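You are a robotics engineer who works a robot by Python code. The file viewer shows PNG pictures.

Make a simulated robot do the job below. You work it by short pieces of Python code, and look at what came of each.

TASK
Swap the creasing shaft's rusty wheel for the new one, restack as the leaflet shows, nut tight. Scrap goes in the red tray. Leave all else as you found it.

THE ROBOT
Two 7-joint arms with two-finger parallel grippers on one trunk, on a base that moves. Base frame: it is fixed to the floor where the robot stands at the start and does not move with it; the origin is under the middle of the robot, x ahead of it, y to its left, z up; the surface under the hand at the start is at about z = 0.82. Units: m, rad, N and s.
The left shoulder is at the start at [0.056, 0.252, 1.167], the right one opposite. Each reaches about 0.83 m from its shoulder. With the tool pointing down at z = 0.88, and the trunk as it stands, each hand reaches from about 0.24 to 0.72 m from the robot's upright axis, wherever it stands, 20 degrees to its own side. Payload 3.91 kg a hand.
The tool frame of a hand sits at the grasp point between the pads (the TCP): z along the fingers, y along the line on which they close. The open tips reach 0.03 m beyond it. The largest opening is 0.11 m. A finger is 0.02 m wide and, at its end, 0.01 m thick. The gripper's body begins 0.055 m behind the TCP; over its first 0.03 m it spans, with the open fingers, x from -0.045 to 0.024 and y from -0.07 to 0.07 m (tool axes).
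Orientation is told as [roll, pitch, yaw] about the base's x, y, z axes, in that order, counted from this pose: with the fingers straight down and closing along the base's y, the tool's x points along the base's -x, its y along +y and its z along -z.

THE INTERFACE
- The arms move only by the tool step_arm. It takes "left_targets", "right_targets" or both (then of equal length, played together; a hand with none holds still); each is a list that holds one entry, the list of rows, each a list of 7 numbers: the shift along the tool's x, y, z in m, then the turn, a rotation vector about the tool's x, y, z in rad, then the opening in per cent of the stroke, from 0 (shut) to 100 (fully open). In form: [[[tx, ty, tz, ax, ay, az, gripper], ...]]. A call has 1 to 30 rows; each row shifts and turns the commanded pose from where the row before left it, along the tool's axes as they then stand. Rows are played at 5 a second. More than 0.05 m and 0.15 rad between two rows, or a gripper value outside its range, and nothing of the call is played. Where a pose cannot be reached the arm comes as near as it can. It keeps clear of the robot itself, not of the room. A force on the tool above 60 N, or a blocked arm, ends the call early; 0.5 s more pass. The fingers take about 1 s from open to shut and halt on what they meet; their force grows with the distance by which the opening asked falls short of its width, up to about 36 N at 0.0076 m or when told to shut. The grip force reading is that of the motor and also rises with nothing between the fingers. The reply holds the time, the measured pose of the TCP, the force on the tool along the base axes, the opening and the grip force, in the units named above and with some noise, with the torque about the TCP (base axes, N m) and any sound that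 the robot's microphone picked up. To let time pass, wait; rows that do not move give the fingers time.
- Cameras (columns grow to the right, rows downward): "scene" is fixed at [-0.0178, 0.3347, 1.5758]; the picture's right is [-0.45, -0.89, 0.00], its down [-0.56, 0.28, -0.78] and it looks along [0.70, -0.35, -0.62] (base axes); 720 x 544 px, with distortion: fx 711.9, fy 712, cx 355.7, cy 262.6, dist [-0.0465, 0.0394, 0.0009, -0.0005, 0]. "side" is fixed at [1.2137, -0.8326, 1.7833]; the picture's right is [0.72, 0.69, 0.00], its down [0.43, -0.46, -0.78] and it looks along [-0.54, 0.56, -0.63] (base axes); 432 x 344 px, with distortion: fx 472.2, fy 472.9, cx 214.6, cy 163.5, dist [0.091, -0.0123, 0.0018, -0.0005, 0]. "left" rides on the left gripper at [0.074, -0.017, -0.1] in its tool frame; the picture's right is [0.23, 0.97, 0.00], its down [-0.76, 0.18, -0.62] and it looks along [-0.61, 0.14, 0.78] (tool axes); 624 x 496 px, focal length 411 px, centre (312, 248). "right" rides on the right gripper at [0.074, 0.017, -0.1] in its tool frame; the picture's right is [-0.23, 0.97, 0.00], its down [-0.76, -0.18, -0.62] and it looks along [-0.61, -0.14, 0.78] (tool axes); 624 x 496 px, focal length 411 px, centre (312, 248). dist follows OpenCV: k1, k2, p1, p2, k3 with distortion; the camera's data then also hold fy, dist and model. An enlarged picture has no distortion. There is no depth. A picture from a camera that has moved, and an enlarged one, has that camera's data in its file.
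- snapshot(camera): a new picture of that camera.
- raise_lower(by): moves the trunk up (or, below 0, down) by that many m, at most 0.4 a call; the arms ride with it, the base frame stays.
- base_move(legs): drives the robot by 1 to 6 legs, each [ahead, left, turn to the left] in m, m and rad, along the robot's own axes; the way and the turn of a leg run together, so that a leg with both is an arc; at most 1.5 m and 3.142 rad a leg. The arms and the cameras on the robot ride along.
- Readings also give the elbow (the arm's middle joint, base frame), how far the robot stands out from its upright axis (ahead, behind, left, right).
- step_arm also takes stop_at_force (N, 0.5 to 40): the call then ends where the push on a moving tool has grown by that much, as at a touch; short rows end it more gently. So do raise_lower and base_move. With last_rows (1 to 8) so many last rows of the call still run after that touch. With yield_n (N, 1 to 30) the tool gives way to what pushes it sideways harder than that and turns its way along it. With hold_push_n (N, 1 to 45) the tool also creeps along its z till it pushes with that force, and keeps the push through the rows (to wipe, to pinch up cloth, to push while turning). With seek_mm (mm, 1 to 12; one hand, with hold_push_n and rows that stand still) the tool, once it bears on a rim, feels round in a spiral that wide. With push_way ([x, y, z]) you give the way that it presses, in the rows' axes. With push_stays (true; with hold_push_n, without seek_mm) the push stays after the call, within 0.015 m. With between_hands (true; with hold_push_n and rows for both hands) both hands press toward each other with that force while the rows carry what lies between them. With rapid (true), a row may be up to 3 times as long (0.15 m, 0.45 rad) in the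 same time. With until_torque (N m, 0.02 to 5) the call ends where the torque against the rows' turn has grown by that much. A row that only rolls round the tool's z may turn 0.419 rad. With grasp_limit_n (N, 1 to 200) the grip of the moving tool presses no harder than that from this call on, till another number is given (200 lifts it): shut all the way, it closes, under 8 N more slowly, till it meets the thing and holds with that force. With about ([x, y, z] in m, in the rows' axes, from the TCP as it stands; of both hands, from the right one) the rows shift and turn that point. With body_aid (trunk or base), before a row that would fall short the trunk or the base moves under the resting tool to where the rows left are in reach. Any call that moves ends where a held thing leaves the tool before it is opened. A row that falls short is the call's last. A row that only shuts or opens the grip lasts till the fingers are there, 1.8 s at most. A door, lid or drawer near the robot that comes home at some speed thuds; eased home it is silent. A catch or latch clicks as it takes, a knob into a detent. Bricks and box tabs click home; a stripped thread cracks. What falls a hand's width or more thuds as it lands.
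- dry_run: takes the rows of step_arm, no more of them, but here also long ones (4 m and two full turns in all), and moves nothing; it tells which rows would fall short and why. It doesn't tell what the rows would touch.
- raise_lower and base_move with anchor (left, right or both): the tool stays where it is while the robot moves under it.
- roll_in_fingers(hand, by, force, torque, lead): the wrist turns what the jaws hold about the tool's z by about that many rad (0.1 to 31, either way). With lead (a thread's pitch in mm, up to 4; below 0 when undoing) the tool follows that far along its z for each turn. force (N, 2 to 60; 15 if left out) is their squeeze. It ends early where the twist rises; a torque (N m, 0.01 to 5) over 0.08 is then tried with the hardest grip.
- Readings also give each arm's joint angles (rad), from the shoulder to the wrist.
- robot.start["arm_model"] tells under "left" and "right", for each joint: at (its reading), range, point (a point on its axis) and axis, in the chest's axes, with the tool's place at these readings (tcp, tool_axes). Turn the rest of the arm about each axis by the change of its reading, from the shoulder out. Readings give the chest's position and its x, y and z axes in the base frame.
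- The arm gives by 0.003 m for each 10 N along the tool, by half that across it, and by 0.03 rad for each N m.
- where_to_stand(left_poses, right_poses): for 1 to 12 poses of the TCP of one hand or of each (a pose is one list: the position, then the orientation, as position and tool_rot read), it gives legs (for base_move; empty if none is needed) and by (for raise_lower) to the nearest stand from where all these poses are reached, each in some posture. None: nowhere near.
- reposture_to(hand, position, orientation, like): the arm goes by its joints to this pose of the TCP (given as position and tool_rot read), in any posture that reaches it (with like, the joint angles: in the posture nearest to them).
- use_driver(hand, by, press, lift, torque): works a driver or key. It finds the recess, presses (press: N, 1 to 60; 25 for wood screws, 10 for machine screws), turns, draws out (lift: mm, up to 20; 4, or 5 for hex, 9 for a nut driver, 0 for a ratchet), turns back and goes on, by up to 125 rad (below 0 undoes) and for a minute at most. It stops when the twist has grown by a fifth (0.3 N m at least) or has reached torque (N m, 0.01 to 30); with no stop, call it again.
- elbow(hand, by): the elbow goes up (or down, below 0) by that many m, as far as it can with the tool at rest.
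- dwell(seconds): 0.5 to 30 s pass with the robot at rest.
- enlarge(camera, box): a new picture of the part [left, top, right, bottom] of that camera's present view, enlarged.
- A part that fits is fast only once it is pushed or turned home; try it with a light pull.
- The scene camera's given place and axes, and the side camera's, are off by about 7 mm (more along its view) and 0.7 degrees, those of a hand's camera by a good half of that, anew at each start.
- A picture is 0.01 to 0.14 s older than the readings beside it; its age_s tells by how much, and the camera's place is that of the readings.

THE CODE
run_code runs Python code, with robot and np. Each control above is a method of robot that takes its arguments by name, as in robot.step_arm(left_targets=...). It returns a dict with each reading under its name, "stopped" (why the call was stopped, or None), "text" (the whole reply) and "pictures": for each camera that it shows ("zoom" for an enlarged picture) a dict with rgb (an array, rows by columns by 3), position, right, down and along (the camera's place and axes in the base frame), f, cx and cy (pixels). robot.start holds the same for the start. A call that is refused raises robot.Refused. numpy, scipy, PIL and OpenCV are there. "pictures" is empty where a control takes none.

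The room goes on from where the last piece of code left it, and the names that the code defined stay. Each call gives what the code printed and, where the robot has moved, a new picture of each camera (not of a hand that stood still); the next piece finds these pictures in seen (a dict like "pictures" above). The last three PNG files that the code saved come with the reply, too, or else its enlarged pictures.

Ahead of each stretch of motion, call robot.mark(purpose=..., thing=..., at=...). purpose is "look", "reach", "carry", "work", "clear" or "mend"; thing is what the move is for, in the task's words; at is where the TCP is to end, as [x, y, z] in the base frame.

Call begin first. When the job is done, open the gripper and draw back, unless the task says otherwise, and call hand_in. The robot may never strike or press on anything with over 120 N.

Request:
begin()

```text
The code runs in /workdir/runs/start0.
time: 0.0
left_position: [0.3818, 0.2016, 1.2303]
left_tool_rot: [-0.003, -0.002, 0.001]
left_ft_force: [0.1, 0.0, -0.8]
left_torque: [-0.03, -0.01, -0.01]
left_opening: 0.1102
left_finger_force: 0.0
left_joint angles: [2.396, 0.761, -1.26, 1.922, 2.098, -1.993, 1.326]
left_elbow: [0.2901, 0.4607, 1.2779]
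right_position: [0.2846, -0.0917, 1.2507]
right_tool_rot: [0.0, -0.002, 0.001]
right_ft_force: [-0.2, 1.1, 0.1]
right_torque: [0.03, -0.02, -0.01]
right_opening: 0.1102
right_finger_force: 0.3
right_joint angles: [2.337, 0.389, -0.983, 2.026, -0.899, 2.011, -1.248]
right_elbow: [0.347, -0.3567, 1.2903]
trunk travel left (down, up): [-0.428, 0.086]
robot x, y, heading: [0.003, -0.0032, 0.001]
stands out: [0.428, 0.28, 0.533, 0.427]
chest position: [0.0369, 0.0001, 1.1754]
chest axes: [[0.9157, 0.0, -0.4019], [0.0, 1.0, 0.0], [0.4019, 0.0, 0.9157]]
at 0 s; pictures: scene, right, left, side
```

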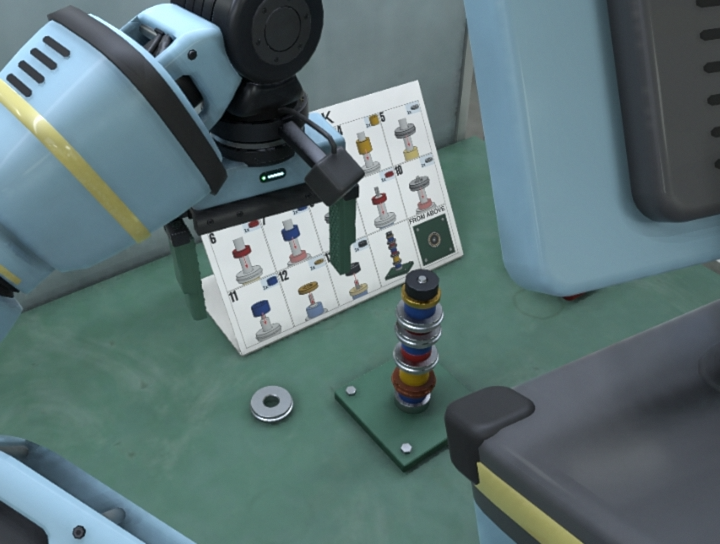

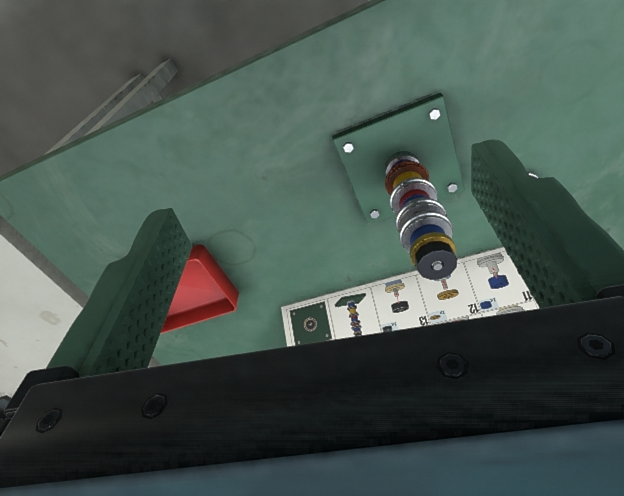

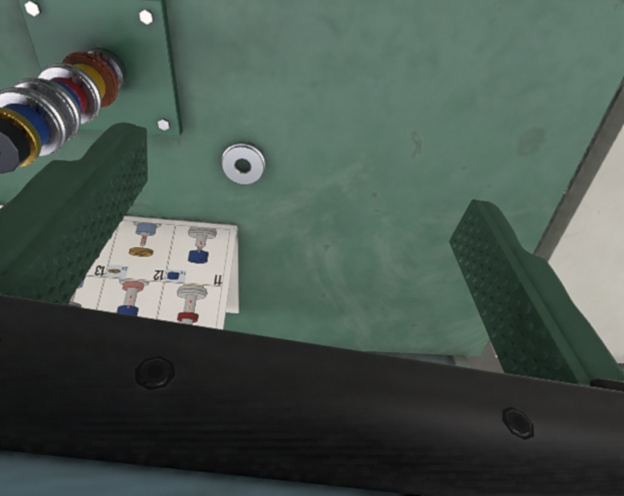

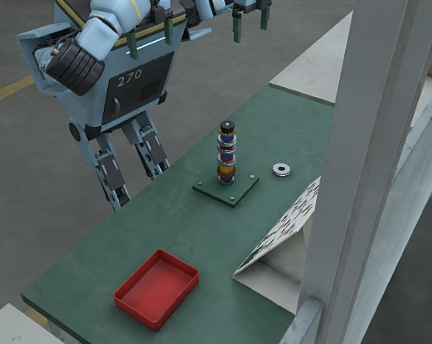

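```python
import numpy as np, cv2
from PIL import Image
print(robot.start.keys())
for k,v in robot.start['pictures'].items():
    print(k,{a:(b if a!='rgb' else b.shape) for a,b in v.items()})
print(robot.start['arm_model'])
def save(p,name):
    Image.fromarray(p['rgb']).save(name)
r=robot.enlarge(camera='scene',box=[350,250,490,430]); save(r['pictures']['zoom'],'z1.png'); print({a:(b if a!='rgb' else b.shape) for a,b in r['pictures']['zoom'].items()})
r=robot.enlarge(camera='scene',box=[190,70,480,370]); save(r['pictures']['zoom'],'z2.png')
r=robot.enlarge(camera='side',box=[180,110,300,215]); save(r['pictures']['zoom'],'z3.png')
```

```text
dict_keys(['stopped', 'text', 'time', 'left_position', 'left_tool_rot', 'left_ft_force', 'left_torque', 'left_opening', 'left_finger_force', 'left_joint angles', 'left_elbow', 'right_position', 'right_tool_rot', 'right_ft_force', 'right_torque', 'right_opening', 'right_finger_force', 'right_joint angles', 'right_elbow', 'trunk travel left (down, up)', 'robot x, y, heading', 'stands out', 'chest position', 'chest axes', 'pictures', 'arm_model'])
scene {'position': array([-0.0178,  0.3347,  1.5758]), 'right': array([-0.451 , -0.8925,  0.    ]), 'down': array([-0.5576,  0.2817, -0.7808]), 'along': array([ 0.6969, -0.3522, -0.6247]), 'f': 711.9, 'cx': 355.7, 'cy': 262.6, 'fy': 712.0, 'dist': array([-0.0465,  0.0394,  0.0009, -0.0005,  0.    ]), 'model': 'radial', 'age_s': 0.085, 'rgb': (544, 720, 3)}
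right {'position': array([ 0.2103, -0.074 ,  1.3481]), 'right': array([2.272e-01, 9.739e-01, 9.000e-04]), 'down': array([ 0.7607, -0.1781,  0.6243]), 'along': array([ 0.6082, -0.1412, -0.7812]), 'f': 410.7, 'cx': 312.0, 'cy': 248.0, 'age_s': 0.024, 'rgb': (496, 624, 3)}
left {'position': array([0.3095, 0.183 , 1.3304]), 'right': array([-0.2305,  0.9731, -0.0024]), 'down': array([0.7608, 0.1818, 0.6229]), 'along': array([ 0.6066,  0.1417, -0.7823]), 'f': 410.7, 'cx': 312.0, 'cy': 248.0, 'age_s': 0.036, 'rgb': (496, 624, 3)}
side {'position': array([ 1.2137, -0.8326,  1.7833]), 'right': array([0.7233, 0.6905, 0.    ]), 'down': array([ 0.4349, -0.4556, -0.7767]), 'along': array([-0.5363,  0.5618, -0.6298]), 'f': 472.2, 'cx': 214.6, 'cy': 163.5, 'fy': 472.9, 'dist': array([ 0.091 , -0.0123,  0.0018, -0.0005,  0.    ]), 'model': 'radial', 'age_s': 0.074, 'rgb': (344, 432, 3)}
{'left': {'at': [2.39564, 0.76096, -1.25943, 1.92213, 2.09806, -1.99229, 1.32732], 'range': [[-1.15192, 2.96706], [-0.40143, 2.56563], [-2.56563, 2.56563], [0.03491, 2.51327], [-2.86234, 2.86234], [-2.00713, 2.00713], [-3.00197, 3.00197]], 'point': [[0.02, 0.182, 0.0], [0.02, 0.252, 0.0], [0.0691, 0.3209, 0.0531], [0.1902, 0.4608, 0.1977], [0.21, 0.3862, 0.2655], [0.218, 0.2014, 0.3626], [0.2401, 0.2013, 0.3122]], 'axis': [[0.0, -1.0, 0.0], [-0.7344, 0.0, 0.6787], [-0.4915, -0.6896, -0.5318], [0.8425, -0.2218, -0.491], [-0.0379, 0.8846, -0.4648], [-0.8883, -0.2429, -0.3898], [-0.4021, 0.0013, 0.9156]], 'slides': [False, False, False, False, False, False, False], 'tcp': [0.2944, 0.2011, 0.1886], 'tool_axes': [[-0.9156, -0.0019, -0.4021], [-0.0012, 1.0, -0.0019], [0.4021, -0.0013, -0.9156]]}, 'right': {'at': [2.33787, 0.38956, -0.98262, 2.02598, -0.89884, 2.00992, -1.24791], 'range': [[-1.15192, 2.96706],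 [-0.40143, 2.56563], [-2.56563, 2.56563], [0.03491, 2.51327], [-2.86234, 2.86234], [-2.00713, 2.00713], [-3.00197, 3.00197]], 'point': [[0.02, -0.182, 0.0], [0.02, -0.252, 0.0], [0.0865, -0.2899, 0.0641], [0.2369, -0.3553, 0.2322], [0.2101, -0.271, 0.2846], [0.1194, -0.0917, 0.3417], [0.1416, -0.0917, 0.2914]], 'axis': [[0.0, -1.0, 0.0], [0.694, 0.0, -0.72], [0.6661, -0.3797, 0.642], [-0.7291, -0.5133, 0.4528], [-0.4343, 0.8582, 0.2735], [-0.8678, -0.3173, -0.3823], [0.403, 0.0002, -0.9152]], 'slides': [False, False, False, False, False, False, False], 'tcp': [0.196, -0.0917, 0.1678], 'tool_axes': [[-0.9152, -0.0001, -0.403], [-0.0002, 1.0, 0.0002], [0.403, 0.0002, -0.9152]]}}
{'position': array([-0.0178,  0.3347,  1.5758]), 'right': array([-0.451 , -0.8925,  0.    ]), 'down': array([-0.5576,  0.2817, -0.7808]), 'along': array([ 0.6969, -0.3522, -0.6247]), 'f': 2154.9, 'cx': 164.4, 'cy': 38.1, 'age_s': 0.085, 'rgb': (546, 720, 3)}
at 0 s; pictures: z1.png, z2.png, z3.png
```

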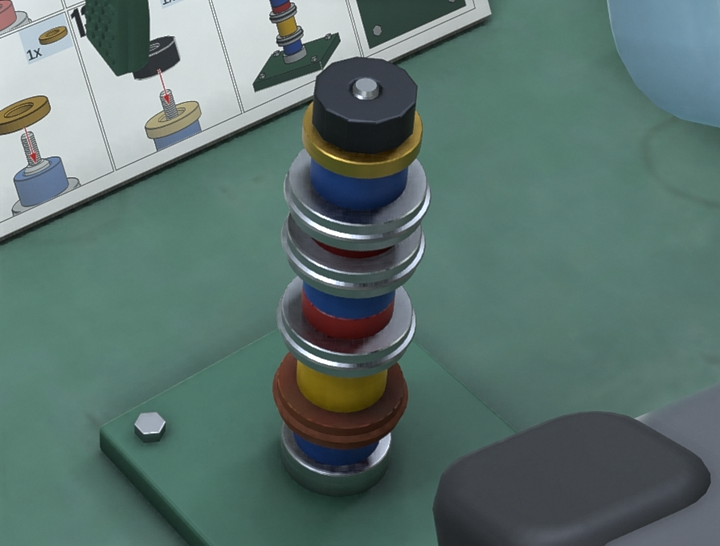

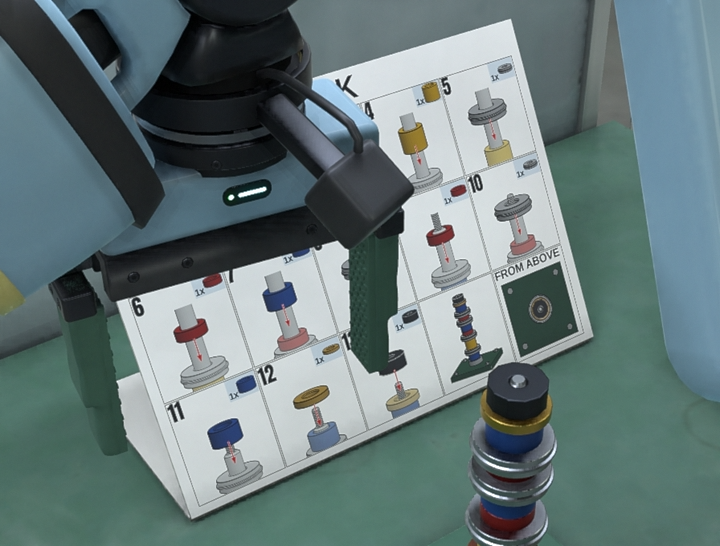

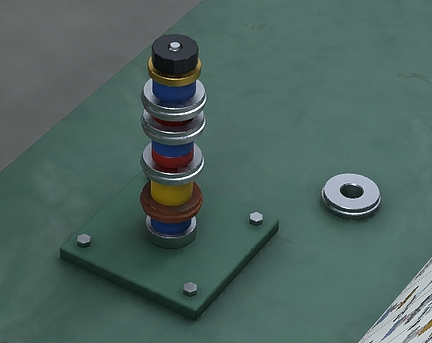

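```python
Z={}
def zoom(cam,box,name):
    r=robot.enlarge(camera=cam,box=box); p=r['pictures']['zoom']; save(p,name); Z[name]=p
    print(name,p['f'],p['cx'],p['cy'],p['rgb'].shape); return p
zoom('scene',[360,260,480,350],'a1.png')
zoom('scene',[360,335,480,425],'a2.png')
zoom('scene',[210,360,330,450],'a3.png')
```

```text
a1.png 4261.1 -25.9 18.9 (546, 720, 3)
a2.png 4255.2 -25.9 -429.9 (546, 720, 3)
a3.png 4252.2 873.5 -579.6 (546, 720, 3)
at 0 s; pictures: a1.png, a2.png, a3.png
```

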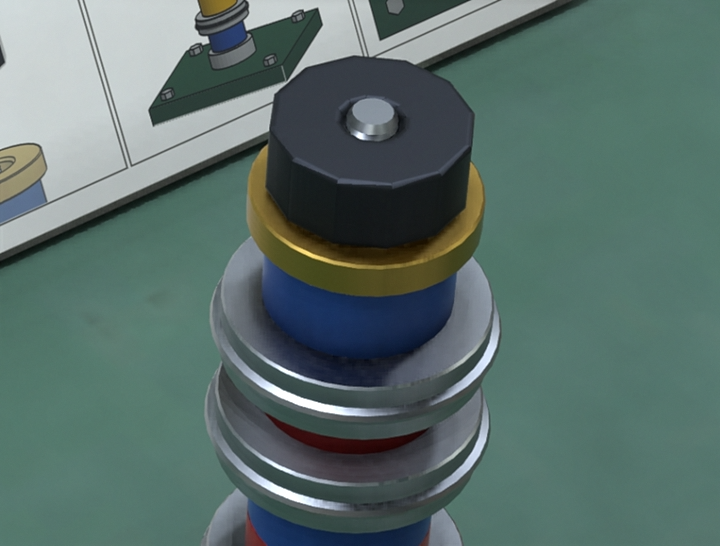

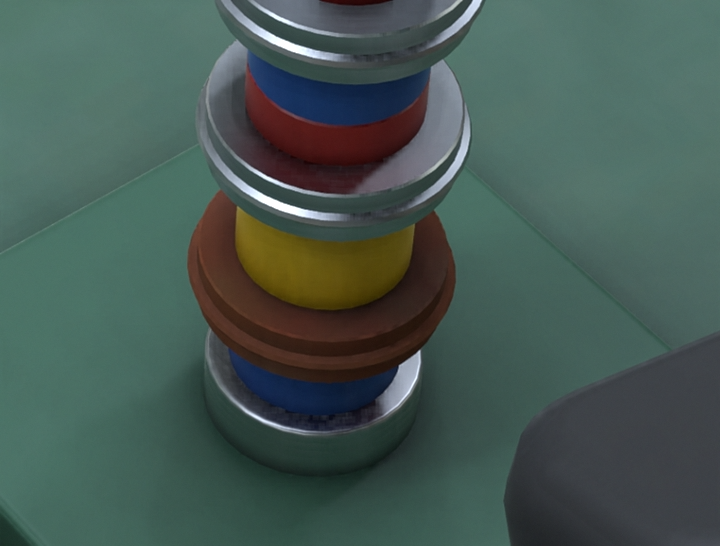

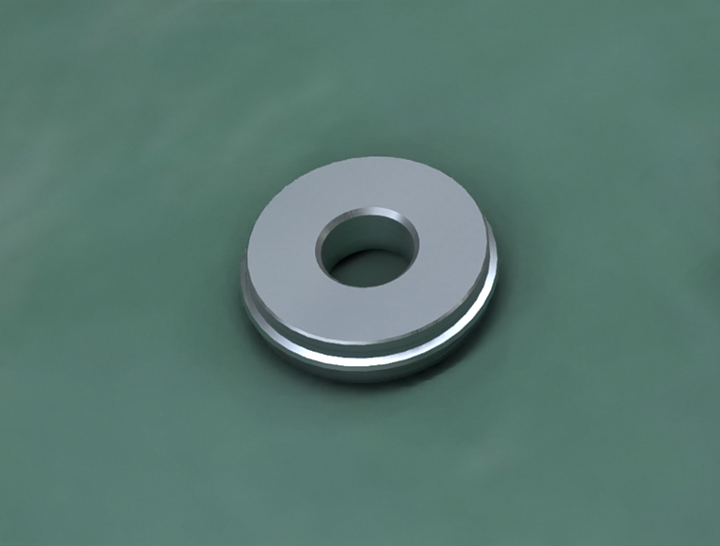

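```python
zoom('right',[320,80,500,300],'b1.png')
zoom('left',[0,0,280,210],'b2.png')
zoom('side',[190,115,270,195],'b3.png')
```

```text
b1.png 926.0 91.1 378.8 (496, 624, 3)
b2.png 915.3 695.3 552.7 (496, 624, 3)
b3.png 2028.6 149.7 207.9 (343, 432, 3)
at 0 s; pictures: b1.png, b2.png, b3.png
```

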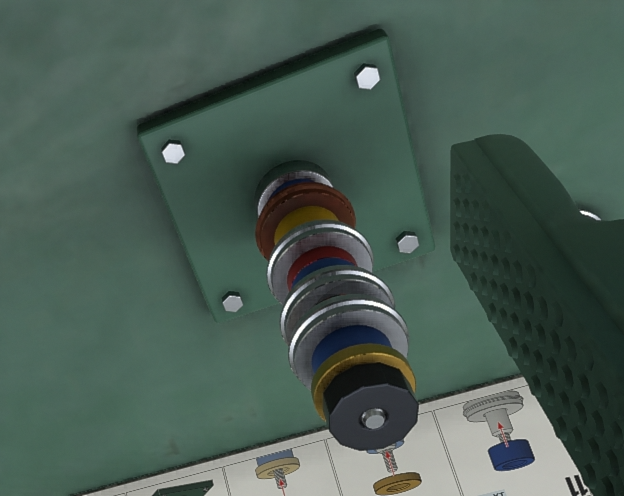

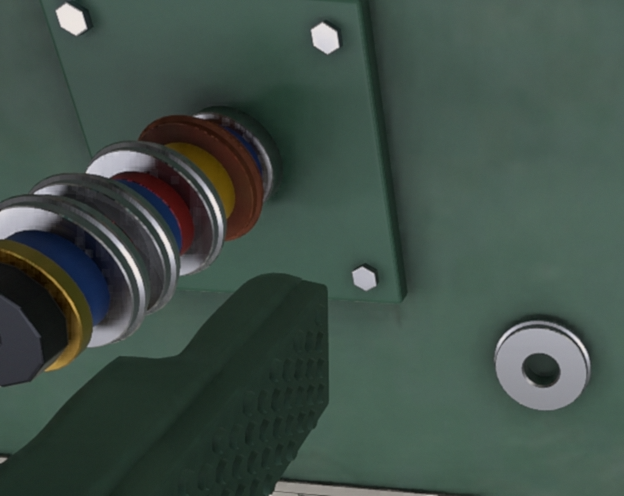

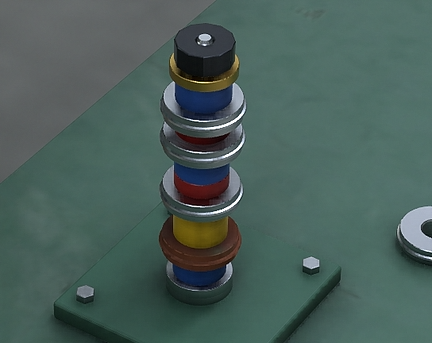

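```python
zoom('scene',[355,205,475,295],'c1.png')
zoom('scene',[330,90,460,240],'c2.png')
zoom('scene',[210,200,380,350],'c3.png')
```

```text
c1.png 4264.1 3.9 348.9 (546, 720, 3)
c2.png 2580.6 216.9 628.2 (546, 720, 3)
c3.png 2587.8 581.0 228.0 (546, 720, 3)
at 0 s; pictures: c1.png, c2.png, c3.png
```

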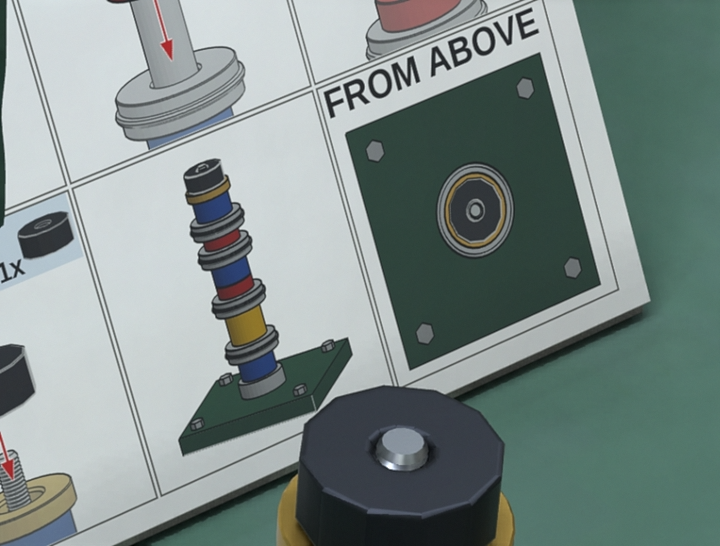

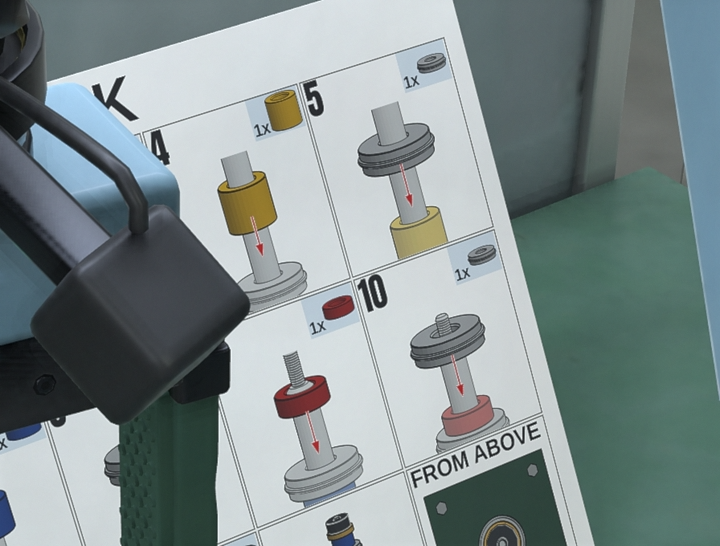

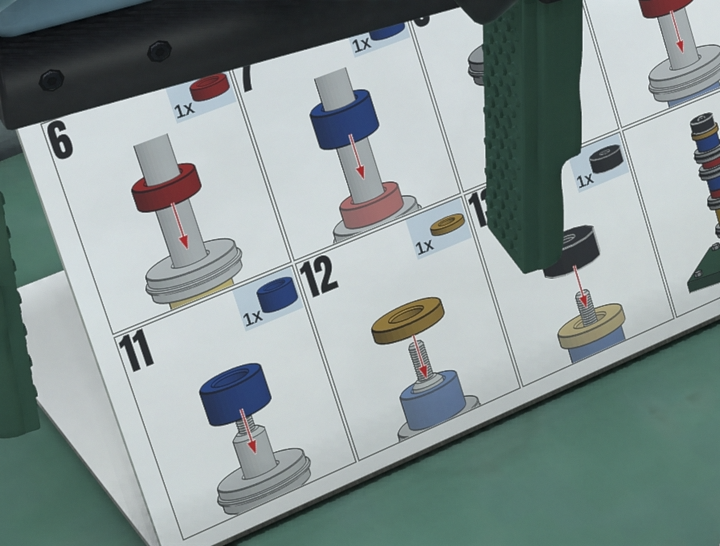

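```python
S=robot.start['pictures']
def ray(p,u,v):
    if 'dist' in p and p.get('dist') is not None:
        K=np.array([[p['f'],0,p['cx']],[0,p.get('fy',p['f']),p['cy']],[0,0,1]])
        x,y=cv2.undistortPoints(np.array([[[u,v]]],float),K,np.array(p['dist'],float))[0,0]
    else:
        x=(u-p['cx'])/p['f']; y=(v-p['cy'])/p['f']
    d=np.array(p['along'])+x*np.array(p['right'])+y*np.array(p['down'])
    return np.array(p['position'],float), d/np.linalg.norm(d)
def proj(p,X):
    X=np.atleast_2d(X)-np.array(p['position'])
    c=np.stack([X@np.array(p['right']),X@np.array(p['down']),X@np.array(p['along'])],1)
    if 'dist' in p and p.get('dist') is not None:
        K=np.array([[p['f'],0,p['cx']],[0,p.get('fy',p['f']),p['cy']],[0,0,1]])
        return cv2.projectPoints(c,np.zeros(3),np.zeros(3),K,np.array(p['dist'],float))[0][:,0]
    return np.stack([p['cx']+p['f']*c[:,0]/c[:,2],p['cy']+p['f']*c[:,1]/c[:,2]],1)
def tri(obs):
    A=np.zeros((3,3));b=np.zeros(3);R=[]
    for p,u,v in obs:
        o,d=ray(p,u,v);M=np.eye(3)-np.outer(d,d);A+=M;b+=M@o;R.append((o,M))
    X=np.linalg.solve(A,b)
    return X,[round(float(np.linalg.norm(M@(X-o)))*1000,1) for o,M in R]
def onz(p,u,v,z):
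    o,d=ray(p,u,v); return o+d*(z-o[2])/d[2]
np.set_printoptions(precision=4,suppress=True,linewidth=160)
print('tip',tri([(Z['a1.png'],372,112),(Z['b3.png'],204.5,37.5),(Z['b1.png'],374,419)]))
print('wheel',tri([(Z['a3.png'],367,247),(Z['b2.png'],541,370),(S['side'],281.7,168.7)]))
print('b near-left',tri([(S['scene'],406,447),(Z['b1.png'],368,77),(Z['b2.png'],325,38)]))
print('b far-left',tri([(S['scene'],351,389.5),(Z['b1.png'],408,243),(Z['b2.png'],364,278),(Z['b3.png'],311,263)]))
print('b near-right',tri([(Z['b1.png'],173,153),(Z['b2.png'],72,19),(Z['b3.png'],85,292)]))
print('b far-right',tri([(Z['b1.png'],232,302),(S['side'],232,198)]))
for uv in [(159,249),(199,271),(156,322),(114,296)]:
    print('tray',onz(S['side'],*uv,0.855))
for uv in [(21,297),(268,84),(330,105),(80,344)]:
    print('table',onz(S['side'],*uv,0.82))
for uv in [(240,355),(464,256),(205,310)]:
    print('leaflet foot',onz(S['scene'],*uv,0.82))
print('leaflet top', tri([(S['scene'],418,81),(S['side'],302,226)]))
```

```text
tip (array([ 0.4964, -0.018 ,  1.0495]), [10.0, 9.2, 4.7])
wheel (array([0.581 , 0.149 , 0.8373]), [10.7, 3.3, 9.9])
b near-left (array([0.4281, 0.0339, 0.8541]), [7.4, 4.2, 4.0])
b far-left (array([0.5433, 0.0492, 0.8454]), [11.1, 3.2, 2.4, 9.9])
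b near-right (array([ 0.4462, -0.0853,  0.8418]), [6.3, 0.5, 6.6])
b far-right (array([ 0.559 , -0.0657,  0.8412]), [5.9, 5.9])
tray [ 0.5588 -0.3513  0.855 ]
tray [ 0.6814 -0.3298  0.855 ]
tray [ 0.7101 -0.4908  0.855 ]
tray [ 0.5892 -0.5134  0.855 ]
table [ 0.4074 -0.6508  0.82  ]
table [0.1962 0.5482 0.82  ]
table [0.467  0.5842 0.82  ]
table [ 0.6108 -0.6243  0.82  ]
leaflet foot [0.7085 0.1574 0.82  ]
leaflet foot [ 0.7575 -0.2661  0.82  ]
leaflet foot [0.8258 0.1737 0.82  ]
leaflet top (array([ 0.8886, -0.2373,  1.0932]), [2.2, 2.2])
at 0 s; pictures: none, as the robot has not moved
```

```python
zoom('scene',[325,365,465,475],'d1.png')
zoom('side',[186,145,266,209],'d2.png')
zoom('side',[250,145,322,202],'d3.png')
```

```text
d1.png 3510.4 165.1 -505.2 (546, 720, 3)
d2.png 2539.0 154.5 99.1 (343, 432, 3)
d3.png 2849.5 -213.3 111.2 (343, 432, 3)
at 0 s; pictures: d1.png, d2.png, d3.png
```

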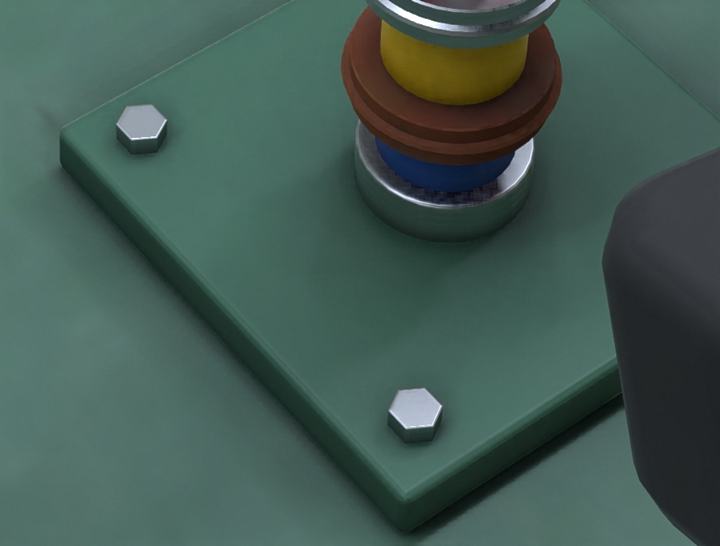

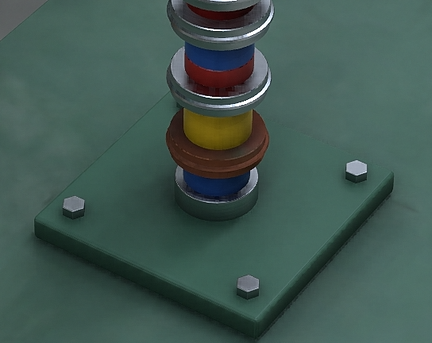

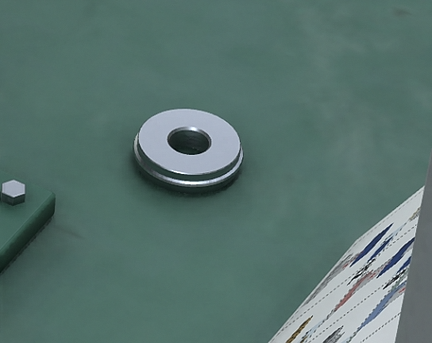

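```python
zoom('scene',[150,160,380,335],'e1.png')
zoom('side',[110,0,290,70],'e2.png')
zoom('side',[100,235,220,340],'e3.png')
```

```text
e1.png 2214.1 643.2 320.6 (546, 720, 3)
e2.png 1140.2 250.7 431.5 (343, 432, 3)
e3.png 1572.4 396.2 -235.7 (343, 432, 3)
at 0 s; pictures: e1.png, e2.png, e3.png
```

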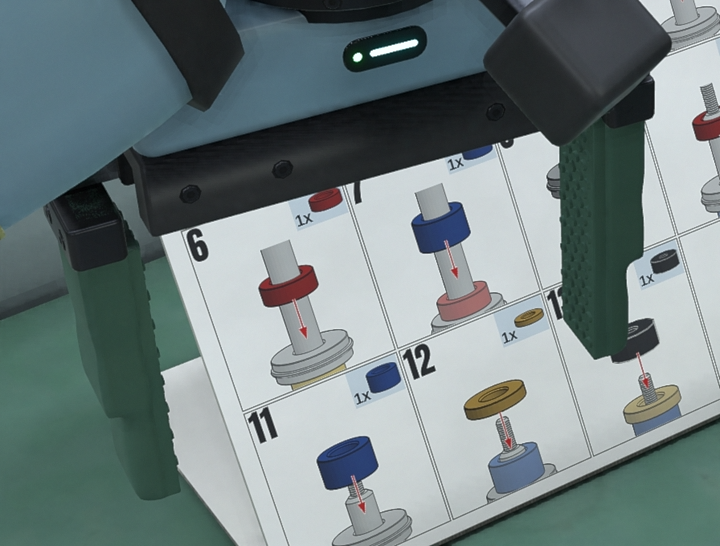

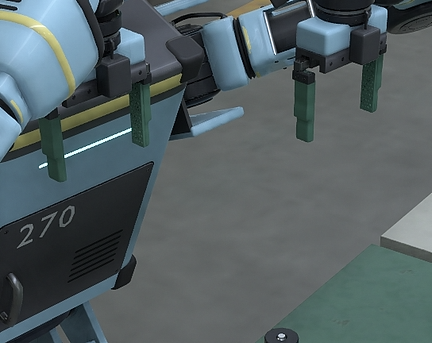

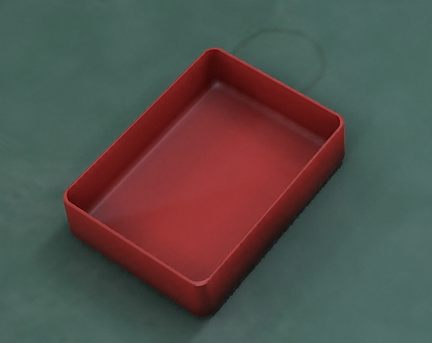

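```python
from scipy.spatial.transform import Rotation as Rot
from scipy.optimize import least_squares
R0=np.diag([-1.,1.,-1.])
def Rrpy(rpy): return Rot.from_euler('xyz',rpy).as_matrix()@R0
def rpyR(R): return Rot.from_matrix(R@R0.T).as_euler('xyz')
def pose(r,h): return np.array(r[h+'_position']),Rrpy(r[h+'_tool_rot'])
CAL={c:np.zeros(6) for c in ['scene','side','left','right']}
def corr(p,cam,c=None):
    c=CAL[cam] if c is None else c
    M=np.stack([p['right'],p['down'],p['along']],1).astype(float)
    u,_,vt=np.linalg.svd(M);M=u@vt
    q=dict(p); q['position']=np.array(p['position'])+M@c[:3]
    M=M@Rot.from_rotvec(c[3:]).as_matrix()
    q['right'],q['down'],q['along']=M.T
    return q
OBS=[] # cam,pic,name or xyz,u,v,sigma(px)
def ob(cam,p,n,u,v,s): OBS.append((cam,{k:w for k,w in p.items() if k!='rgb'},n,u,v,s))
ob('scene',Z['a1.png'],'tip',372,112,2);ob('side',Z['b3.png'],'tip',204.5,37.5,1.5);ob('right',Z['b1.png'],'tip',374,419,1)
ob('scene',Z['a3.png'],'wheel',367.5,247,2);ob('left',Z['b2.png'],'wheel',541,370,1);ob('side',Z['d3.png'],'wheel',189,140.5,1.5)
ob('scene',Z['d1.png'],'NL',415,408,2);ob('right',Z['b1.png'],'NL',368,77,1);ob('left',Z['b2.png'],'NL',325,38,1)
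ob('scene',Z['d1.png'],'FL',141.5,122,2);ob('right',Z['b1.png'],'FL',408,243,1);ob('left',Z['b2.png'],'FL',364,278,1);ob('side',Z['d2.png'],'FL',356,167.5,1.5)
ob('right',Z['b1.png'],'NR',173,153,1);ob('left',Z['b2.png'],'NR',72,19,1);ob('side',Z['d2.png'],'NR',73.5,203.5,1.5)
ob('right',Z['b1.png'],'FR',232,302,1);ob('side',Z['d2.png'],'FR',248,282.5,1.5)
pl,Rl=pose(robot.start,'left');pr,Rr=pose(robot.start,'right')
T=lambda p,R,v:p+R@np.array(v)
ob('scene',Z['e1.png'],T(pl,Rl,[-.01,-.055,.03]),563,318,6);ob('scene',Z['e1.png'],T(pl,Rl,[.01,-.055,.03]),596,358,6);ob('scene',Z['e1.png'],T(pl,Rl,[.01,.055,.03]),178,492,6)
ob('side',Z['e2.png'],T(pr,Rr,[-.01,-.065,.03]),59,182,2);ob('side',Z['e2.png'],T(pr,Rr,[-.01,.055,.03]),143,147,2)
ob('side',Z['e2.png'],T(pl,Rl,[-.01,-.065,.03]),307,142,2);ob('side',Z['e2.png'],T(pl,Rl,[-.01,.055,.03]),371,112,2)
ob('right',S['right'],T(pr,Rr,[.01,.055,.03]),472,145,4);ob('right',S['right'],T(pr,Rr,[-.01,.055,.03]),472,195,4)
ob('right',S['right'],T(pr,Rr,[.01,-.055,.03]),172,209,4);ob('right',S['right'],T(pr,Rr,[-.01,-.055,.03]),191,244,4)
ob('left',S['left'],T(pl,Rl,[.01,-.055,.03]),147,128,4);ob('left',S['left'],T(pl,Rl,[-.01,-.055,.03]),147,180,4)
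ob('left',S['left'],T(pl,Rl,[.01,.055,.03]),472,200,4);ob('left',S['left'],T(pl,Rl,[-.01,.055,.03]),450,240,4)
W=np.array([.495,-.017,.13,.058,.84,1.05,.58,.15,.835])
def pts(w):
    c=w[:2];e=np.array([np.cos(w[2]),np.sin(w[2])])*w[3];f=np.array([-e[1],e[0]])
    return dict(tip=np.r_[c,w[5]],wheel=w[6:9],NL=np.r_[c-e+f,w[4]],FL=np.r_[c+e+f,w[4]],NR=np.r_[c-e-f,w[4]],FR=np.r_[c+e-f,w[4]])
cams=['scene','side','left','right']
def BA(verbose=True):
    global W
    def res(x,det=False):
        P=pts(x[24:]);out=[]
        for cam,p,n,u,v,s in OBS:
            i=cams.index(cam);X=P[n] if isinstance(n,str) else n
            e=proj(corr(p,cam,x[6*i:6*i+6]),X)[0]-[u,v]
            if det: print(cam,n if isinstance(n,str) else 'fin',e.round(1),s)
            out+=list(e/s)
        for i in range(4):
            k=1 if i<2 else .55
            out+=list(x[6*i:6*i+6]/(k*np.array([.004,.004,.007,.008,.008,.008])))
        return np.array(out)
    x0=np.r_[np.concatenate([CAL[c] for c in cams]),W]
    s=least_squares(res,x0,x_scale=.01)
    for i,c in enumerate(cams): CAL[c]=s.x[6*i:6*i+6]
    W=s.x[24:]
    sd=np.sqrt(np.diag(np.linalg.inv(s.jac.T@s.jac)))
    if verbose: res(s.x,True)
    print(CAL);print('W',W,'\nsd',sd[24:],'cost',s.cost)
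BA()
```

```text
scene tip [-0.2  0.7] 2
side tip [ 0.2 -0.1] 1.5
right tip [0.5 0.3] 1
scene wheel [-1.1 -0.6] 2
left wheel [-0.2 -0.5] 1
side wheel [-0.5  0.2] 1.5
scene NL [1.4 0.1] 2
right NL [-0.1  0. ] 1
left NL [0.1 0.1] 1
scene FL [ 0.3 -0.7] 2
right FL [-0.5  0.2] 1
left FL [ 0.2 -0.1] 1
side FL [-0.1  0.1] 1.5
right NR [ 0.1 -1. ] 1
left NR [-0.2  0.3] 1
side NR [0.4 0.2] 1.5
right FR [0.1 0.5] 1
side FR [0.2 0. ] 1.5
scene fin [-2.5  0.2] 6
scene fin [-2.4  3.8] 6
scene fin [4.4 3.1] 6
side fin [ 0.9 -0.4] 2
side fin [-0.5 -0.4] 2
side fin [-0.1 -0.6] 2
side fin [-0.6 -0.4] 2
right fin [-1.9 -1.3] 4
right fin [-2.1 -1.5] 4
right fin [-2.2 -2.4] 4
right fin [0.4 3.2] 4
left fin [ 2.1 -1. ] 4
left fin [2.6 2.1] 4
left fin [ 0.3 -2.7] 4
left fin [-2.3  1.5] 4
{'scene': array([ 0.0023,  0.0088,  0.0011, -0.0057,  0.0047, -0.0021]), 'side': array([ 0.0017, -0.0006, -0.001 ,  0.0009,  0.0046,  0.0001]), 'left': array([ 0.0014, -0.0019,  0.0063,  0.0042, -0.0004, -0.0025]), 'right': array([-0.0025, -0.0018, -0.0056,  0.0016, -0.0013,  0.0002])}
W [ 0.4933 -0.0152  0.1685  0.0579  0.8397  1.0447  0.5772  0.1521  0.8318] 
sd [0.0011 0.0009 0.0033 0.0002 0.0018 0.0012 0.0014 0.0011 0.0021] cost 12.994062887209601
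at 0 s; pictures: none, as the robot has not moved
```

```python
def circ(c,r,z,n=360):
    t=np.linspace(0,2*np.pi,n); return np.stack([c[0]+r*np.cos(t),c[1]+r*np.sin(t),np.full(n,z)],1)
def fitrz(p,c,width,vfront,r=None):
    def f(x):
        q=proj(p,circ(c,x[0],x[1])); return [(np.ptp(q[:,0])-width) if r is None else (x[0]-r)*1e4,q[:,1].max()-vfront]
    return least_squares(f,[.02,.95],x_scale=.01).x
A1=corr(Z['a1.png'],'scene');A2=corr(Z['a2.png'],'scene');C=W[:2].copy()
for n,p,w,v,r in [('nut top',A1,203,186,None),('nut bot',A1,200,247,None),('wash top',A1,238,266,None),('wash bot',A1,236,296,None),('blue bot',A1,192,355,None),
  ('w top',A1,273,387,None),('ridge',A1,291,412,None),('w bot',A1,270,432,None),('red bot',A1,188,452,None),('w top',A1,265,487,None),('w bot',A1,262,533,None),
  ('w bot',A2,262,83,None),('blue bot',A2,184,125,None),('red bot',A2,182,163,None),('w top',A2,258,195,None),('w bot',A2,255,240,None),('yel bot',A2,176,309,None),
  ('rust top',A2,250,340,None),('rust bot',A2,248,383,None),('blue bot',A2,170,413,None),('collar top',A2,218,434,None),('collar bot',A2,215,473,None)]:
    print(n,fitrz(p,C,w,v,r)*1000)
A3=corr(Z['a3.png'],'scene')
for w,v in [(241,344),(104,288),(94,284),(257,368),(238,384)]:
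    print('new',fitrz(A3,W[6:8],w,v)*1000)
print('stud',fitrz(A1,C,52,139)*1000)
E3=corr(Z['e3.png'],'side')
for z in [.85,.855,.86]:
    print(z,[onz(E3,*uv,z)[:2] for uv in [(212,45),(347,120),(203,290),(61,198)]])
print([onz(E3,*uv,.82) for uv in [(207,318),(70,234),(345,160)]])
print('table',[onz(corr(S['side'],'side'),*uv,0.82) for uv in [(21,297),(268,84)]])
print('leaf',[onz(corr(S['scene'],'scene'),*uv,0.82) for uv in [(240,355),(464,256)]], tri([(corr(S['scene'],'scene'),418,81),(corr(S['side'],'side'),302,226)]))
```

```text
nut top [  19.2847 1043.0349]
nut bot [  19.2277 1027.6463]
wash top [  22.9058 1026.1403]
wash bot [  22.8487 1018.396 ]
blue bot [ 18.8631 999.2121]
w top [ 26.8345 998.3249]
ridge [ 28.7074 993.4698]
w bot [ 26.7822 986.1994]
red bot [ 18.8369 972.8723]
w top [ 26.5859 970.9352]
w bot [ 26.5358 958.0105]
w bot [ 26.5692 958.1831]
blue bot [ 18.9348 938.1728]
red bot [ 18.8805 926.9403]
w top [ 26.78   925.9611]
w bot [ 26.7248 912.4201]
yel bot [ 18.8415 882.2097]
rust top [ 26.773 881.55 ]
rust bot [ 26.8103 867.8692]
blue bot [ 18.6263 848.3151]
collar top [ 23.8939 847.7098]
collar bot [ 23.7752 834.5229]
new [ 26.6124 831.1532]
new [ 11.4835 831.5182]
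new [ 10.3793 831.5337]
new [ 28.4892 825.3398]
new [ 26.5248 817.3624]
stud [   4.9435 1042.31  ]
0.85 [array([ 0.5574, -0.3409]), array([ 0.6839, -0.32  ]), array([ 0.7137, -0.4864]), array([ 0.5862, -0.5072])]
0.855 [array([ 0.5609, -0.3435]), array([ 0.6867, -0.3227]), array([ 0.7164, -0.4882]), array([ 0.5896, -0.5089])]
0.86 [array([ 0.5645, -0.3461]), array([ 0.6896, -0.3255]), array([ 0.7191, -0.4901]), array([ 0.5929, -0.5106])]
[array([ 0.7158, -0.4875,  0.82  ]), array([ 0.5952, -0.5109,  0.82  ]), array([ 0.6918, -0.3308,  0.82  ])]
table [array([ 0.4107, -0.6444,  0.82  ]), array([0.2009, 0.5597, 0.82  ])]
leaf [array([0.6856, 0.1576, 0.82  ]), array([ 0.7331, -0.2592,  0.82  ])] (array([ 0.8833, -0.2326,  1.0836]), [7.3, 7.3])
at 0 s; pictures: none, as the robot has not moved
```

```python
AM=robot.start['arm_model']
def chest(r): return np.array(r['chest position']),np.array(r['chest axes']).T
def FK(h,q,ch):
    m=AM[h];R=np.eye(3);t=np.zeros(3);P=[];A=[]
    for i in range(7):
        a=np.array(m['axis'][i]);a=a/np.linalg.norm(a);p=np.array(m['point'][i])
        P.append(R@p+t);A.append(R@a)
        Ri=Rot.from_rotvec(a*(q[i]-m['at'][i])).as_matrix()
        t=R@(p-Ri@p)+t;R=R@Ri
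    c,Rc=ch
    return c+Rc@(R@np.array(m['tcp'])+t),Rc@R@np.array(m['tool_axes']).T,np.array(P)@Rc.T+c,np.array(A)@Rc.T
CH=chest(robot.start)
for h in ['left','right']:
    p,R,P,A=FK(h,robot.start[h+'_joint angles'],CH);print(p,rpyR(R),P)
def IK(h,p,R,q0,ch,w=0.02,it=60):
    q=np.array(q0,float);lo,hi=np.array(AM[h]['range']).T
    for k in range(it):
        pp,RR,P,A=FK(h,q,ch)
        e=np.r_[p-pp,.3*Rot.from_matrix(R@RR.T).as_rotvec()]
        if np.linalg.norm(e)<2e-4:break
        J=np.vstack([np.cross(A,pp-P).T,.3*A.T])
        mid=(lo+hi)/2;hw=(hi-lo)/2
        Wt=np.diag(np.clip(1-((q-mid)/hw)**8,.02,1))
        dq=Wt@J.T@np.linalg.solve(J@Wt@J.T+w**2*np.eye(6),e)
        q=np.clip(q+dq*min(1,.3/np.abs(dq).max()),lo,hi)
    return q,np.linalg.norm(e)
def Rtilt(az,tilt):
    az,tilt=np.radians([az,tilt]);hh=np.array([np.cos(az),np.sin(az),0]);u=np.array([0,0,1.])
    z=np.sin(tilt)*hh-np.cos(tilt)*u;x=np.cos(tilt)*hh+np.sin(tilt)*u
    return np.stack([x,np.cross(z,x),z],1)
from scipy.spatial.transform import Slerp
def follow(h,q,way,ch,n=15):
    p,R,_,_=FK(h,q,ch);out=[]
    for p1,R1 in way:
        sl=Slerp([0,1],Rot.from_matrix([R,R1]));em=0
        for s in np.linspace(0,1,n+1)[1:]:
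            q,e=IK(h,p+(np.array(p1)-p)*s,sl(s).as_matrix(),q,ch);em=max(em,e)
        p,R=np.array(p1),R1;P=FK(h,q,ch)[2]
        print(h,p,'q',q.round(2),'err %.4f'%em,'elbow',P[3].round(2),'wrist',P[5].round(2))
    return q
for az in [-45,-60,-75,-90]:
    print(az);R=Rtilt(az,90);g=np.r_[C,.897]
    follow('left',robot.start['left_joint angles'],[(g-.1*R[:,2],R),(g,R),(g+[0,0,.18],R),([.47,.28,1.07],R)],CH)
```

```text
[0.3823 0.2014 1.2298] [-0.0003 -0.      0.0009] [[0.0552 0.1821 1.1674]
 [0.0552 0.2521 1.1674]
 [0.1215 0.321  1.1963]
 [0.2905 0.4609 1.2801]
 [0.3359 0.3863 1.3342]
 [0.3823 0.2015 1.4198]
 [0.3823 0.2014 1.3648]]
[ 0.2839 -0.0917  1.25  ] [-0.0013 -0.0007  0.0005] [[ 0.0552 -0.1819  1.1674]
 [ 0.0552 -0.2519  1.1674]
 [ 0.1419 -0.2897  1.1993]
 [ 0.3473 -0.355   1.2926]
 [ 0.3439 -0.2707  1.3513]
 [ 0.2838 -0.0914  1.44  ]
 [ 0.2839 -0.0914  1.385 ]]
-45
left [0.4226 0.0555 0.897 ] q [ 0.33  0.47 -0.58  2.13  0.59 -0.21  2.89] err 0.0002 elbow [0.05 0.39 0.86] wrist [0.29 0.19 0.9 ]
left [ 0.4933 -0.0152  0.897 ] q [ 0.55  0.24 -0.65  1.87  0.55 -0.27  2.88] err 0.0001 elbow [0.12 0.31 0.85] wrist [0.36 0.12 0.9 ]
left [ 0.4933 -0.0152  1.077 ] q [ 0.69 -0.04 -0.44  2.2   0.44 -0.92  2.95] err 0.0000 elbow [0.17 0.23 0.86] wrist [0.36 0.12 1.08]
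left [0.47 0.28 1.07] q [ 0.34  0.79  0.2   2.22  1.68 -0.64  2.52] err 0.0002 elbow [0.07 0.49 0.94] wrist [0.34 0.41 1.07]
-60
left [0.4433 0.0714 0.897 ] q [ 0.64  0.73 -0.79  1.99  2.14 -0.19  1.66] err 0.0001 elbow [0.13 0.46 0.92] wrist [0.35 0.24 0.9 ]
left [ 0.4933 -0.0152  0.897 ] q [ 0.95  0.54 -1.09  1.79  2.1  -0.03  1.76] err 0.0002 elbow [0.22 0.4  0.92] wrist [0.4  0.15 0.9 ]
left [ 0.4933 -0.0152  1.077 ] q [ 1.8   0.71 -1.65  2.11  2.66  0.38  1.84] err 0.0002 elbow [0.32 0.45 1.11] wrist [0.4  0.15 1.08]
left [0.47 0.28 1.07] q [ 0.5   1.28 -0.2   2.04  2.78 -0.54  1.63] err 0.0002 elbow [0.09 0.57 1.07] wrist [0.37 0.44 1.07]
-75
left [0.4674 0.0814 0.897 ] q [ 0.82  0.72 -0.83  1.77  2.42 -0.57  1.48] err 0.0001 elbow [0.18 0.46 0.93] wrist [0.42 0.26 0.9 ]
left [ 0.4933 -0.0152  0.897 ] q [ 0.98  0.51 -1.01  1.64  2.33 -0.43  1.56] err 0.0001 elbow [0.23 0.39 0.92] wrist [0.44 0.17 0.9 ]
left [ 0.4933 -0.0152  1.077 ] q [ 1.59  0.71 -1.37  1.96  2.33 -0.11  2.09] err 0.0000 elbow [0.31 0.45 1.07] wrist [0.44 0.17 1.08]
left [0.47 0.28 1.07] q [ 0.81  1.23 -0.45  1.85  2.79 -0.9   1.64] err 0.0001 elbow [0.13 0.56 1.06] wrist [0.42 0.46 1.07]
-90
left [0.4933 0.0848 0.897 ] q [ 1.03  0.64 -0.92  1.47  2.5  -0.96  1.45] err 0.0000 elbow [0.23 0.43 0.95] wrist [0.49 0.27 0.9 ]
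left [ 0.4933 -0.0152  0.897 ] q [ 1.09  0.45 -1.02  1.44  2.42 -0.79  1.49] err 0.0001 elbow [0.26 0.38 0.94] wrist [0.49 0.17 0.9 ]
left [ 0.4933 -0.0152  1.077 ] q [ 1.43  0.6  -1.09  1.76  2.39 -0.59  1.95] err 0.0000 elbow [0.31 0.42 1.03] wrist [0.49 0.17 1.08]
left [0.47 0.28 1.07] q [ 1.05  1.11 -0.61  1.65  2.75 -1.24  1.67] err 0.0000 elbow [0.17 0.54 1.05] wrist [0.47 0.47 1.07]
at 0 s; pictures: none, as the robot has not moved
```

```python
for uv in [(337,182),(391,185),(441,171),(470,143),(473,112),(456,83),(291,163)]:
    X=onz(A1,*uv,1.043);d=X[:2]-C;print(np.degrees(np.arctan2(d[1],d[0])).round(1)%30,np.linalg.norm(d))
for az in [45,60,80]:
    print('az',az)
    Rn=Rtilt(az+30,0);Rw=Rtilt(az,60);Rt=Rtilt(0,30);Rp=Rtilt(10,60)
    way=[(np.r_[C,1.06],Rn),([.47,-.22,1.06],Rn),([.47,-.22,.85],Rn),([.45,-.15,.92],Rw),(np.r_[C,.89],Rw),(np.r_[C,1.08],Rw),([.63,-.41,.86],Rt),([.42,-.15,1.15],Rp),([.53,.15,1.1],Rp),([.56,.15,.84],Rp),([.56,.15,1.08],Rp),(np.r_[C,1.08],Rw),(np.r_[C,.89],Rw)]
    follow('right',robot.start['right_joint angles'],way,CH)
```

```text
10.0 0.019727737875216474
10.0 0.019091049390235485
11.900000000000006 0.019152899229776192
12.5 0.01943268813130069
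9.700000000000003 0.01972598185412525
5.599999999999994 0.020283392135677314
11.599999999999994 0.020493418345598553
az 45
right [ 0.4933 -0.0152  1.06  ] q [ 1.89  0.19 -1.19  1.52 -1.69  1.92 -0.01] err 0.0000 elbow [ 0.39 -0.29  1.15] wrist [ 0.49 -0.02  1.25]
right [ 0.47 -0.22  1.06] q [ 1.81  0.76 -1.09  1.89 -1.58  1.95 -0.21] err 0.0000 elbow [ 0.31 -0.46  1.14] wrist [ 0.47 -0.22  1.25]
right [ 0.47 -0.22  0.85] q [ 1.4   0.76 -1.19  1.84 -1.98  1.64 -0.32] err 0.0000 elbow [ 0.28 -0.46  1.03] wrist [ 0.47 -0.22  1.04]
right [ 0.45 -0.15  0.92] q [ 0.81  0.98 -0.79  2.3  -2.5   0.71  0.37] err 0.0001 elbow [ 0.15 -0.52  0.99] wrist [ 0.33 -0.27  1.02]
right [ 0.4933 -0.0152  0.89  ] q [ 0.91  0.48 -0.91  2.03 -2.74  0.9   0.35] err 0.0000 elbow [ 0.22 -0.38  0.91] wrist [ 0.38 -0.13  0.99]
right [ 0.4933 -0.0152  1.08  ] q [ 1.29  0.4  -0.77  2.2  -2.45  1.36  0.47] err 0.0000 elbow [ 0.31 -0.36  0.98] wrist [ 0.38 -0.13  1.17]
right [ 0.63 -0.41  0.86] q [ 1.11  0.78 -0.59  1.42 -2.34  1.23  0.3 ] err 0.0000 elbow [ 0.23 -0.47  0.99] wrist [ 0.53 -0.41  1.02]
right [ 0.42 -0.15  1.15] q [ 1.56  0.59 -0.75  2.51 -2.47  2.01  1.11] err 0.0335 elbow [ 0.33 -0.42  1.07] wrist [ 0.28 -0.18  1.25]
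right [0.53 0.15 1.1 ] q [ 1.76 -0.15 -1.28  1.61 -2.85  1.68  1.26] err 0.0181 elbow [ 0.37 -0.17  1.1 ] wrist [0.37 0.12 1.19]
right [0.56 0.15 0.84] q [ 1.71 -0.22 -2.01  1.23 -2.86  1.19  1.87] err 0.0001 elbow [ 0.36 -0.15  1.07] wrist [0.4  0.12 0.93]
right [0.56 0.15 1.08] q [ 1.83 -0.12 -1.39  1.51 -2.77  1.55  1.34] err 0.0000 elbow [ 0.38 -0.18  1.12] wrist [0.4  0.12 1.17]
right [ 0.4933 -0.0152  1.08  ] q [ 1.68  0.63 -1.22  2.2  -2.39  1.07  0.82] err 0.0000 elbow [ 0.33 -0.43  1.09] wrist [ 0.38 -0.13  1.17]
right [ 0.4933 -0.0152  0.89  ] q [ 1.24  0.62 -1.31  2.03 -2.84  0.78  0.78] err 0.0001 elbow [ 0.27 -0.42  0.98] wrist [ 0.38 -0.13  0.99]
az 60
right [ 0.4933 -0.0152  1.06  ] q [ 1.88  0.18 -1.18  1.52 -1.7   1.94 -0.27] err 0.0000 elbow [ 0.39 -0.28  1.14] wrist [ 0.49 -0.02  1.25]
right [ 0.47 -0.22  1.06] q [ 1.8   0.75 -1.08  1.89 -1.59  1.96 -0.47] err 0.0000 elbow [ 0.31 -0.46  1.13] wrist [ 0.47 -0.22  1.25]
right [ 0.47 -0.22  0.85] q [ 1.38  0.76 -1.16  1.84 -1.99  1.65 -0.59] err 0.0000 elbow [ 0.28 -0.46  1.03] wrist [ 0.47 -0.22  1.04]
right [ 0.45 -0.15  0.92] q [ 0.84  0.99 -0.74  2.18 -1.93  0.65 -0.23] err 0.0000 elbow [ 0.16 -0.52  1.  ] wrist [ 0.37 -0.29  1.02]
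right [ 0.4933 -0.0152  0.89  ] q [ 0.96  0.52 -0.88  1.94 -2.3   0.8  -0.07] err 0.0002 elbow [ 0.23 -0.4   0.92] wrist [ 0.41 -0.16  0.99]
right [ 0.4933 -0.0152  1.08  ] q [ 1.31  0.47 -0.74  2.11 -2.13  1.2   0.18] err 0.0000 elbow [ 0.31 -0.39  0.99] wrist [ 0.41 -0.16  1.18]
right [ 0.63 -0.41  0.86] q [ 1.14  0.8  -0.64  1.42 -2.32  1.2   0.33] err 0.0000 elbow [ 0.23 -0.48  1.  ] wrist [ 0.53 -0.41  1.02]
right [ 0.42 -0.15  1.15] q [ 1.57  0.6  -0.76  2.51 -2.46  2.    1.12] err 0.0335 elbow [ 0.33 -0.42  1.07] wrist [ 0.28 -0.18  1.25]
right [0.53 0.15 1.1 ] q [ 1.76 -0.15 -1.29  1.61 -2.84  1.68  1.27] err 0.0181 elbow [ 0.37 -0.17  1.1 ] wrist [0.37 0.12 1.19]
right [0.56 0.15 0.84] q [ 1.71 -0.22 -2.01  1.23 -2.86  1.19  1.87] err 0.0001 elbow [ 0.36 -0.15  1.07] wrist [0.4  0.12 0.93]
right [0.56 0.15 1.08] q [ 1.83 -0.12 -1.39  1.51 -2.77  1.55  1.34] err 0.0000 elbow [ 0.38 -0.18  1.12] wrist [0.4  0.12 1.17]
right [ 0.4933 -0.0152  1.08  ] q [ 1.72  0.7  -1.24  2.11 -2.05  0.82  0.43] err 0.0001 elbow [ 0.32 -0.44  1.1 ] wrist [ 0.41 -0.16  1.17]
right [ 0.4933 -0.0152  0.89  ] q [ 1.35  0.68 -1.37  1.94 -2.41  0.53  0.36] err 0.0000 elbow [ 0.28 -0.44  1.01] wrist [ 0.41 -0.16  0.99]
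az 80
right [ 0.4933 -0.0152  1.06  ] q [ 1.87  0.18 -1.16  1.52 -1.71  1.95 -0.62] err 0.0001 elbow [ 0.39 -0.28  1.14] wrist [ 0.49 -0.02  1.25]
right [ 0.47 -0.22  1.06] q [ 1.79  0.75 -1.07  1.89 -1.59  1.97 -0.82] err 0.0000 elbow [ 0.31 -0.46  1.13] wrist [ 0.47 -0.22  1.25]
right [ 0.47 -0.22  0.85] q [ 1.35  0.75 -1.13  1.84 -2.01  1.67 -0.95] err 0.0000 elbow [ 0.27 -0.46  1.02] wrist [ 0.47 -0.22  1.04]
right [ 0.45 -0.15  0.92] q [ 0.88  0.88 -0.64  1.98 -1.44  0.95 -0.84] err 0.0000 elbow [ 0.18 -0.5   0.98] wrist [ 0.42 -0.31  1.02]
right [ 0.4933 -0.0152  0.89  ] q [ 1.05  0.51 -0.85  1.76 -1.74  0.91 -0.68] err 0.0002 elbow [ 0.25 -0.39  0.94] wrist [ 0.46 -0.18  0.99]
right [ 0.4933 -0.0152  1.08  ] q [ 1.38  0.5  -0.75  1.92 -1.67  1.16 -0.29] err 0.0000 elbow [ 0.32 -0.39  1.01] wrist [ 0.46 -0.18  1.18]
right [ 0.63 -0.41  0.86] q [ 1.19  0.84 -0.74  1.42 -2.27  1.16  0.37] err 0.0000 elbow [ 0.24 -0.49  1.01] wrist [ 0.53 -0.41  1.02]
right [ 0.42 -0.15  1.15] q [ 1.6   0.62 -0.79  2.51 -2.44  1.98  1.15] err 0.0337 elbow [ 0.32 -0.43  1.08] wrist [ 0.28 -0.18  1.25]
right [0.53 0.15 1.1 ] q [ 1.78 -0.14 -1.3   1.61 -2.82  1.68  1.29] err 0.0181 elbow [ 0.38 -0.18  1.11] wrist [0.37 0.12 1.19]
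right [0.56 0.15 0.84] q [ 1.71 -0.22 -2.01  1.23 -2.86  1.19  1.87] err 0.0001 elbow [ 0.36 -0.15  1.07] wrist [0.4  0.12 0.93]
right [0.56 0.15 1.08] q [ 1.83 -0.12 -1.39  1.51 -2.77  1.55  1.34] err 0.0000 elbow [ 0.38 -0.18  1.12] wrist [0.4  0.12 1.17]
right [ 0.4933 -0.0152  1.08  ] q [ 1.72  0.69 -1.21  1.92 -1.44  0.79 -0.3 ] err 0.0001 elbow [ 0.32 -0.44  1.11] wrist [ 0.46 -0.18  1.18]
right [ 0.4933 -0.0152  0.89  ] q [ 1.39  0.65 -1.33  1.76 -1.5   0.57 -0.66] err 0.0000 elbow [ 0.29 -0.43  1.01] wrist [ 0.46 -0.18  0.99]
at 0 s; pictures: none, as the robot has not moved
```

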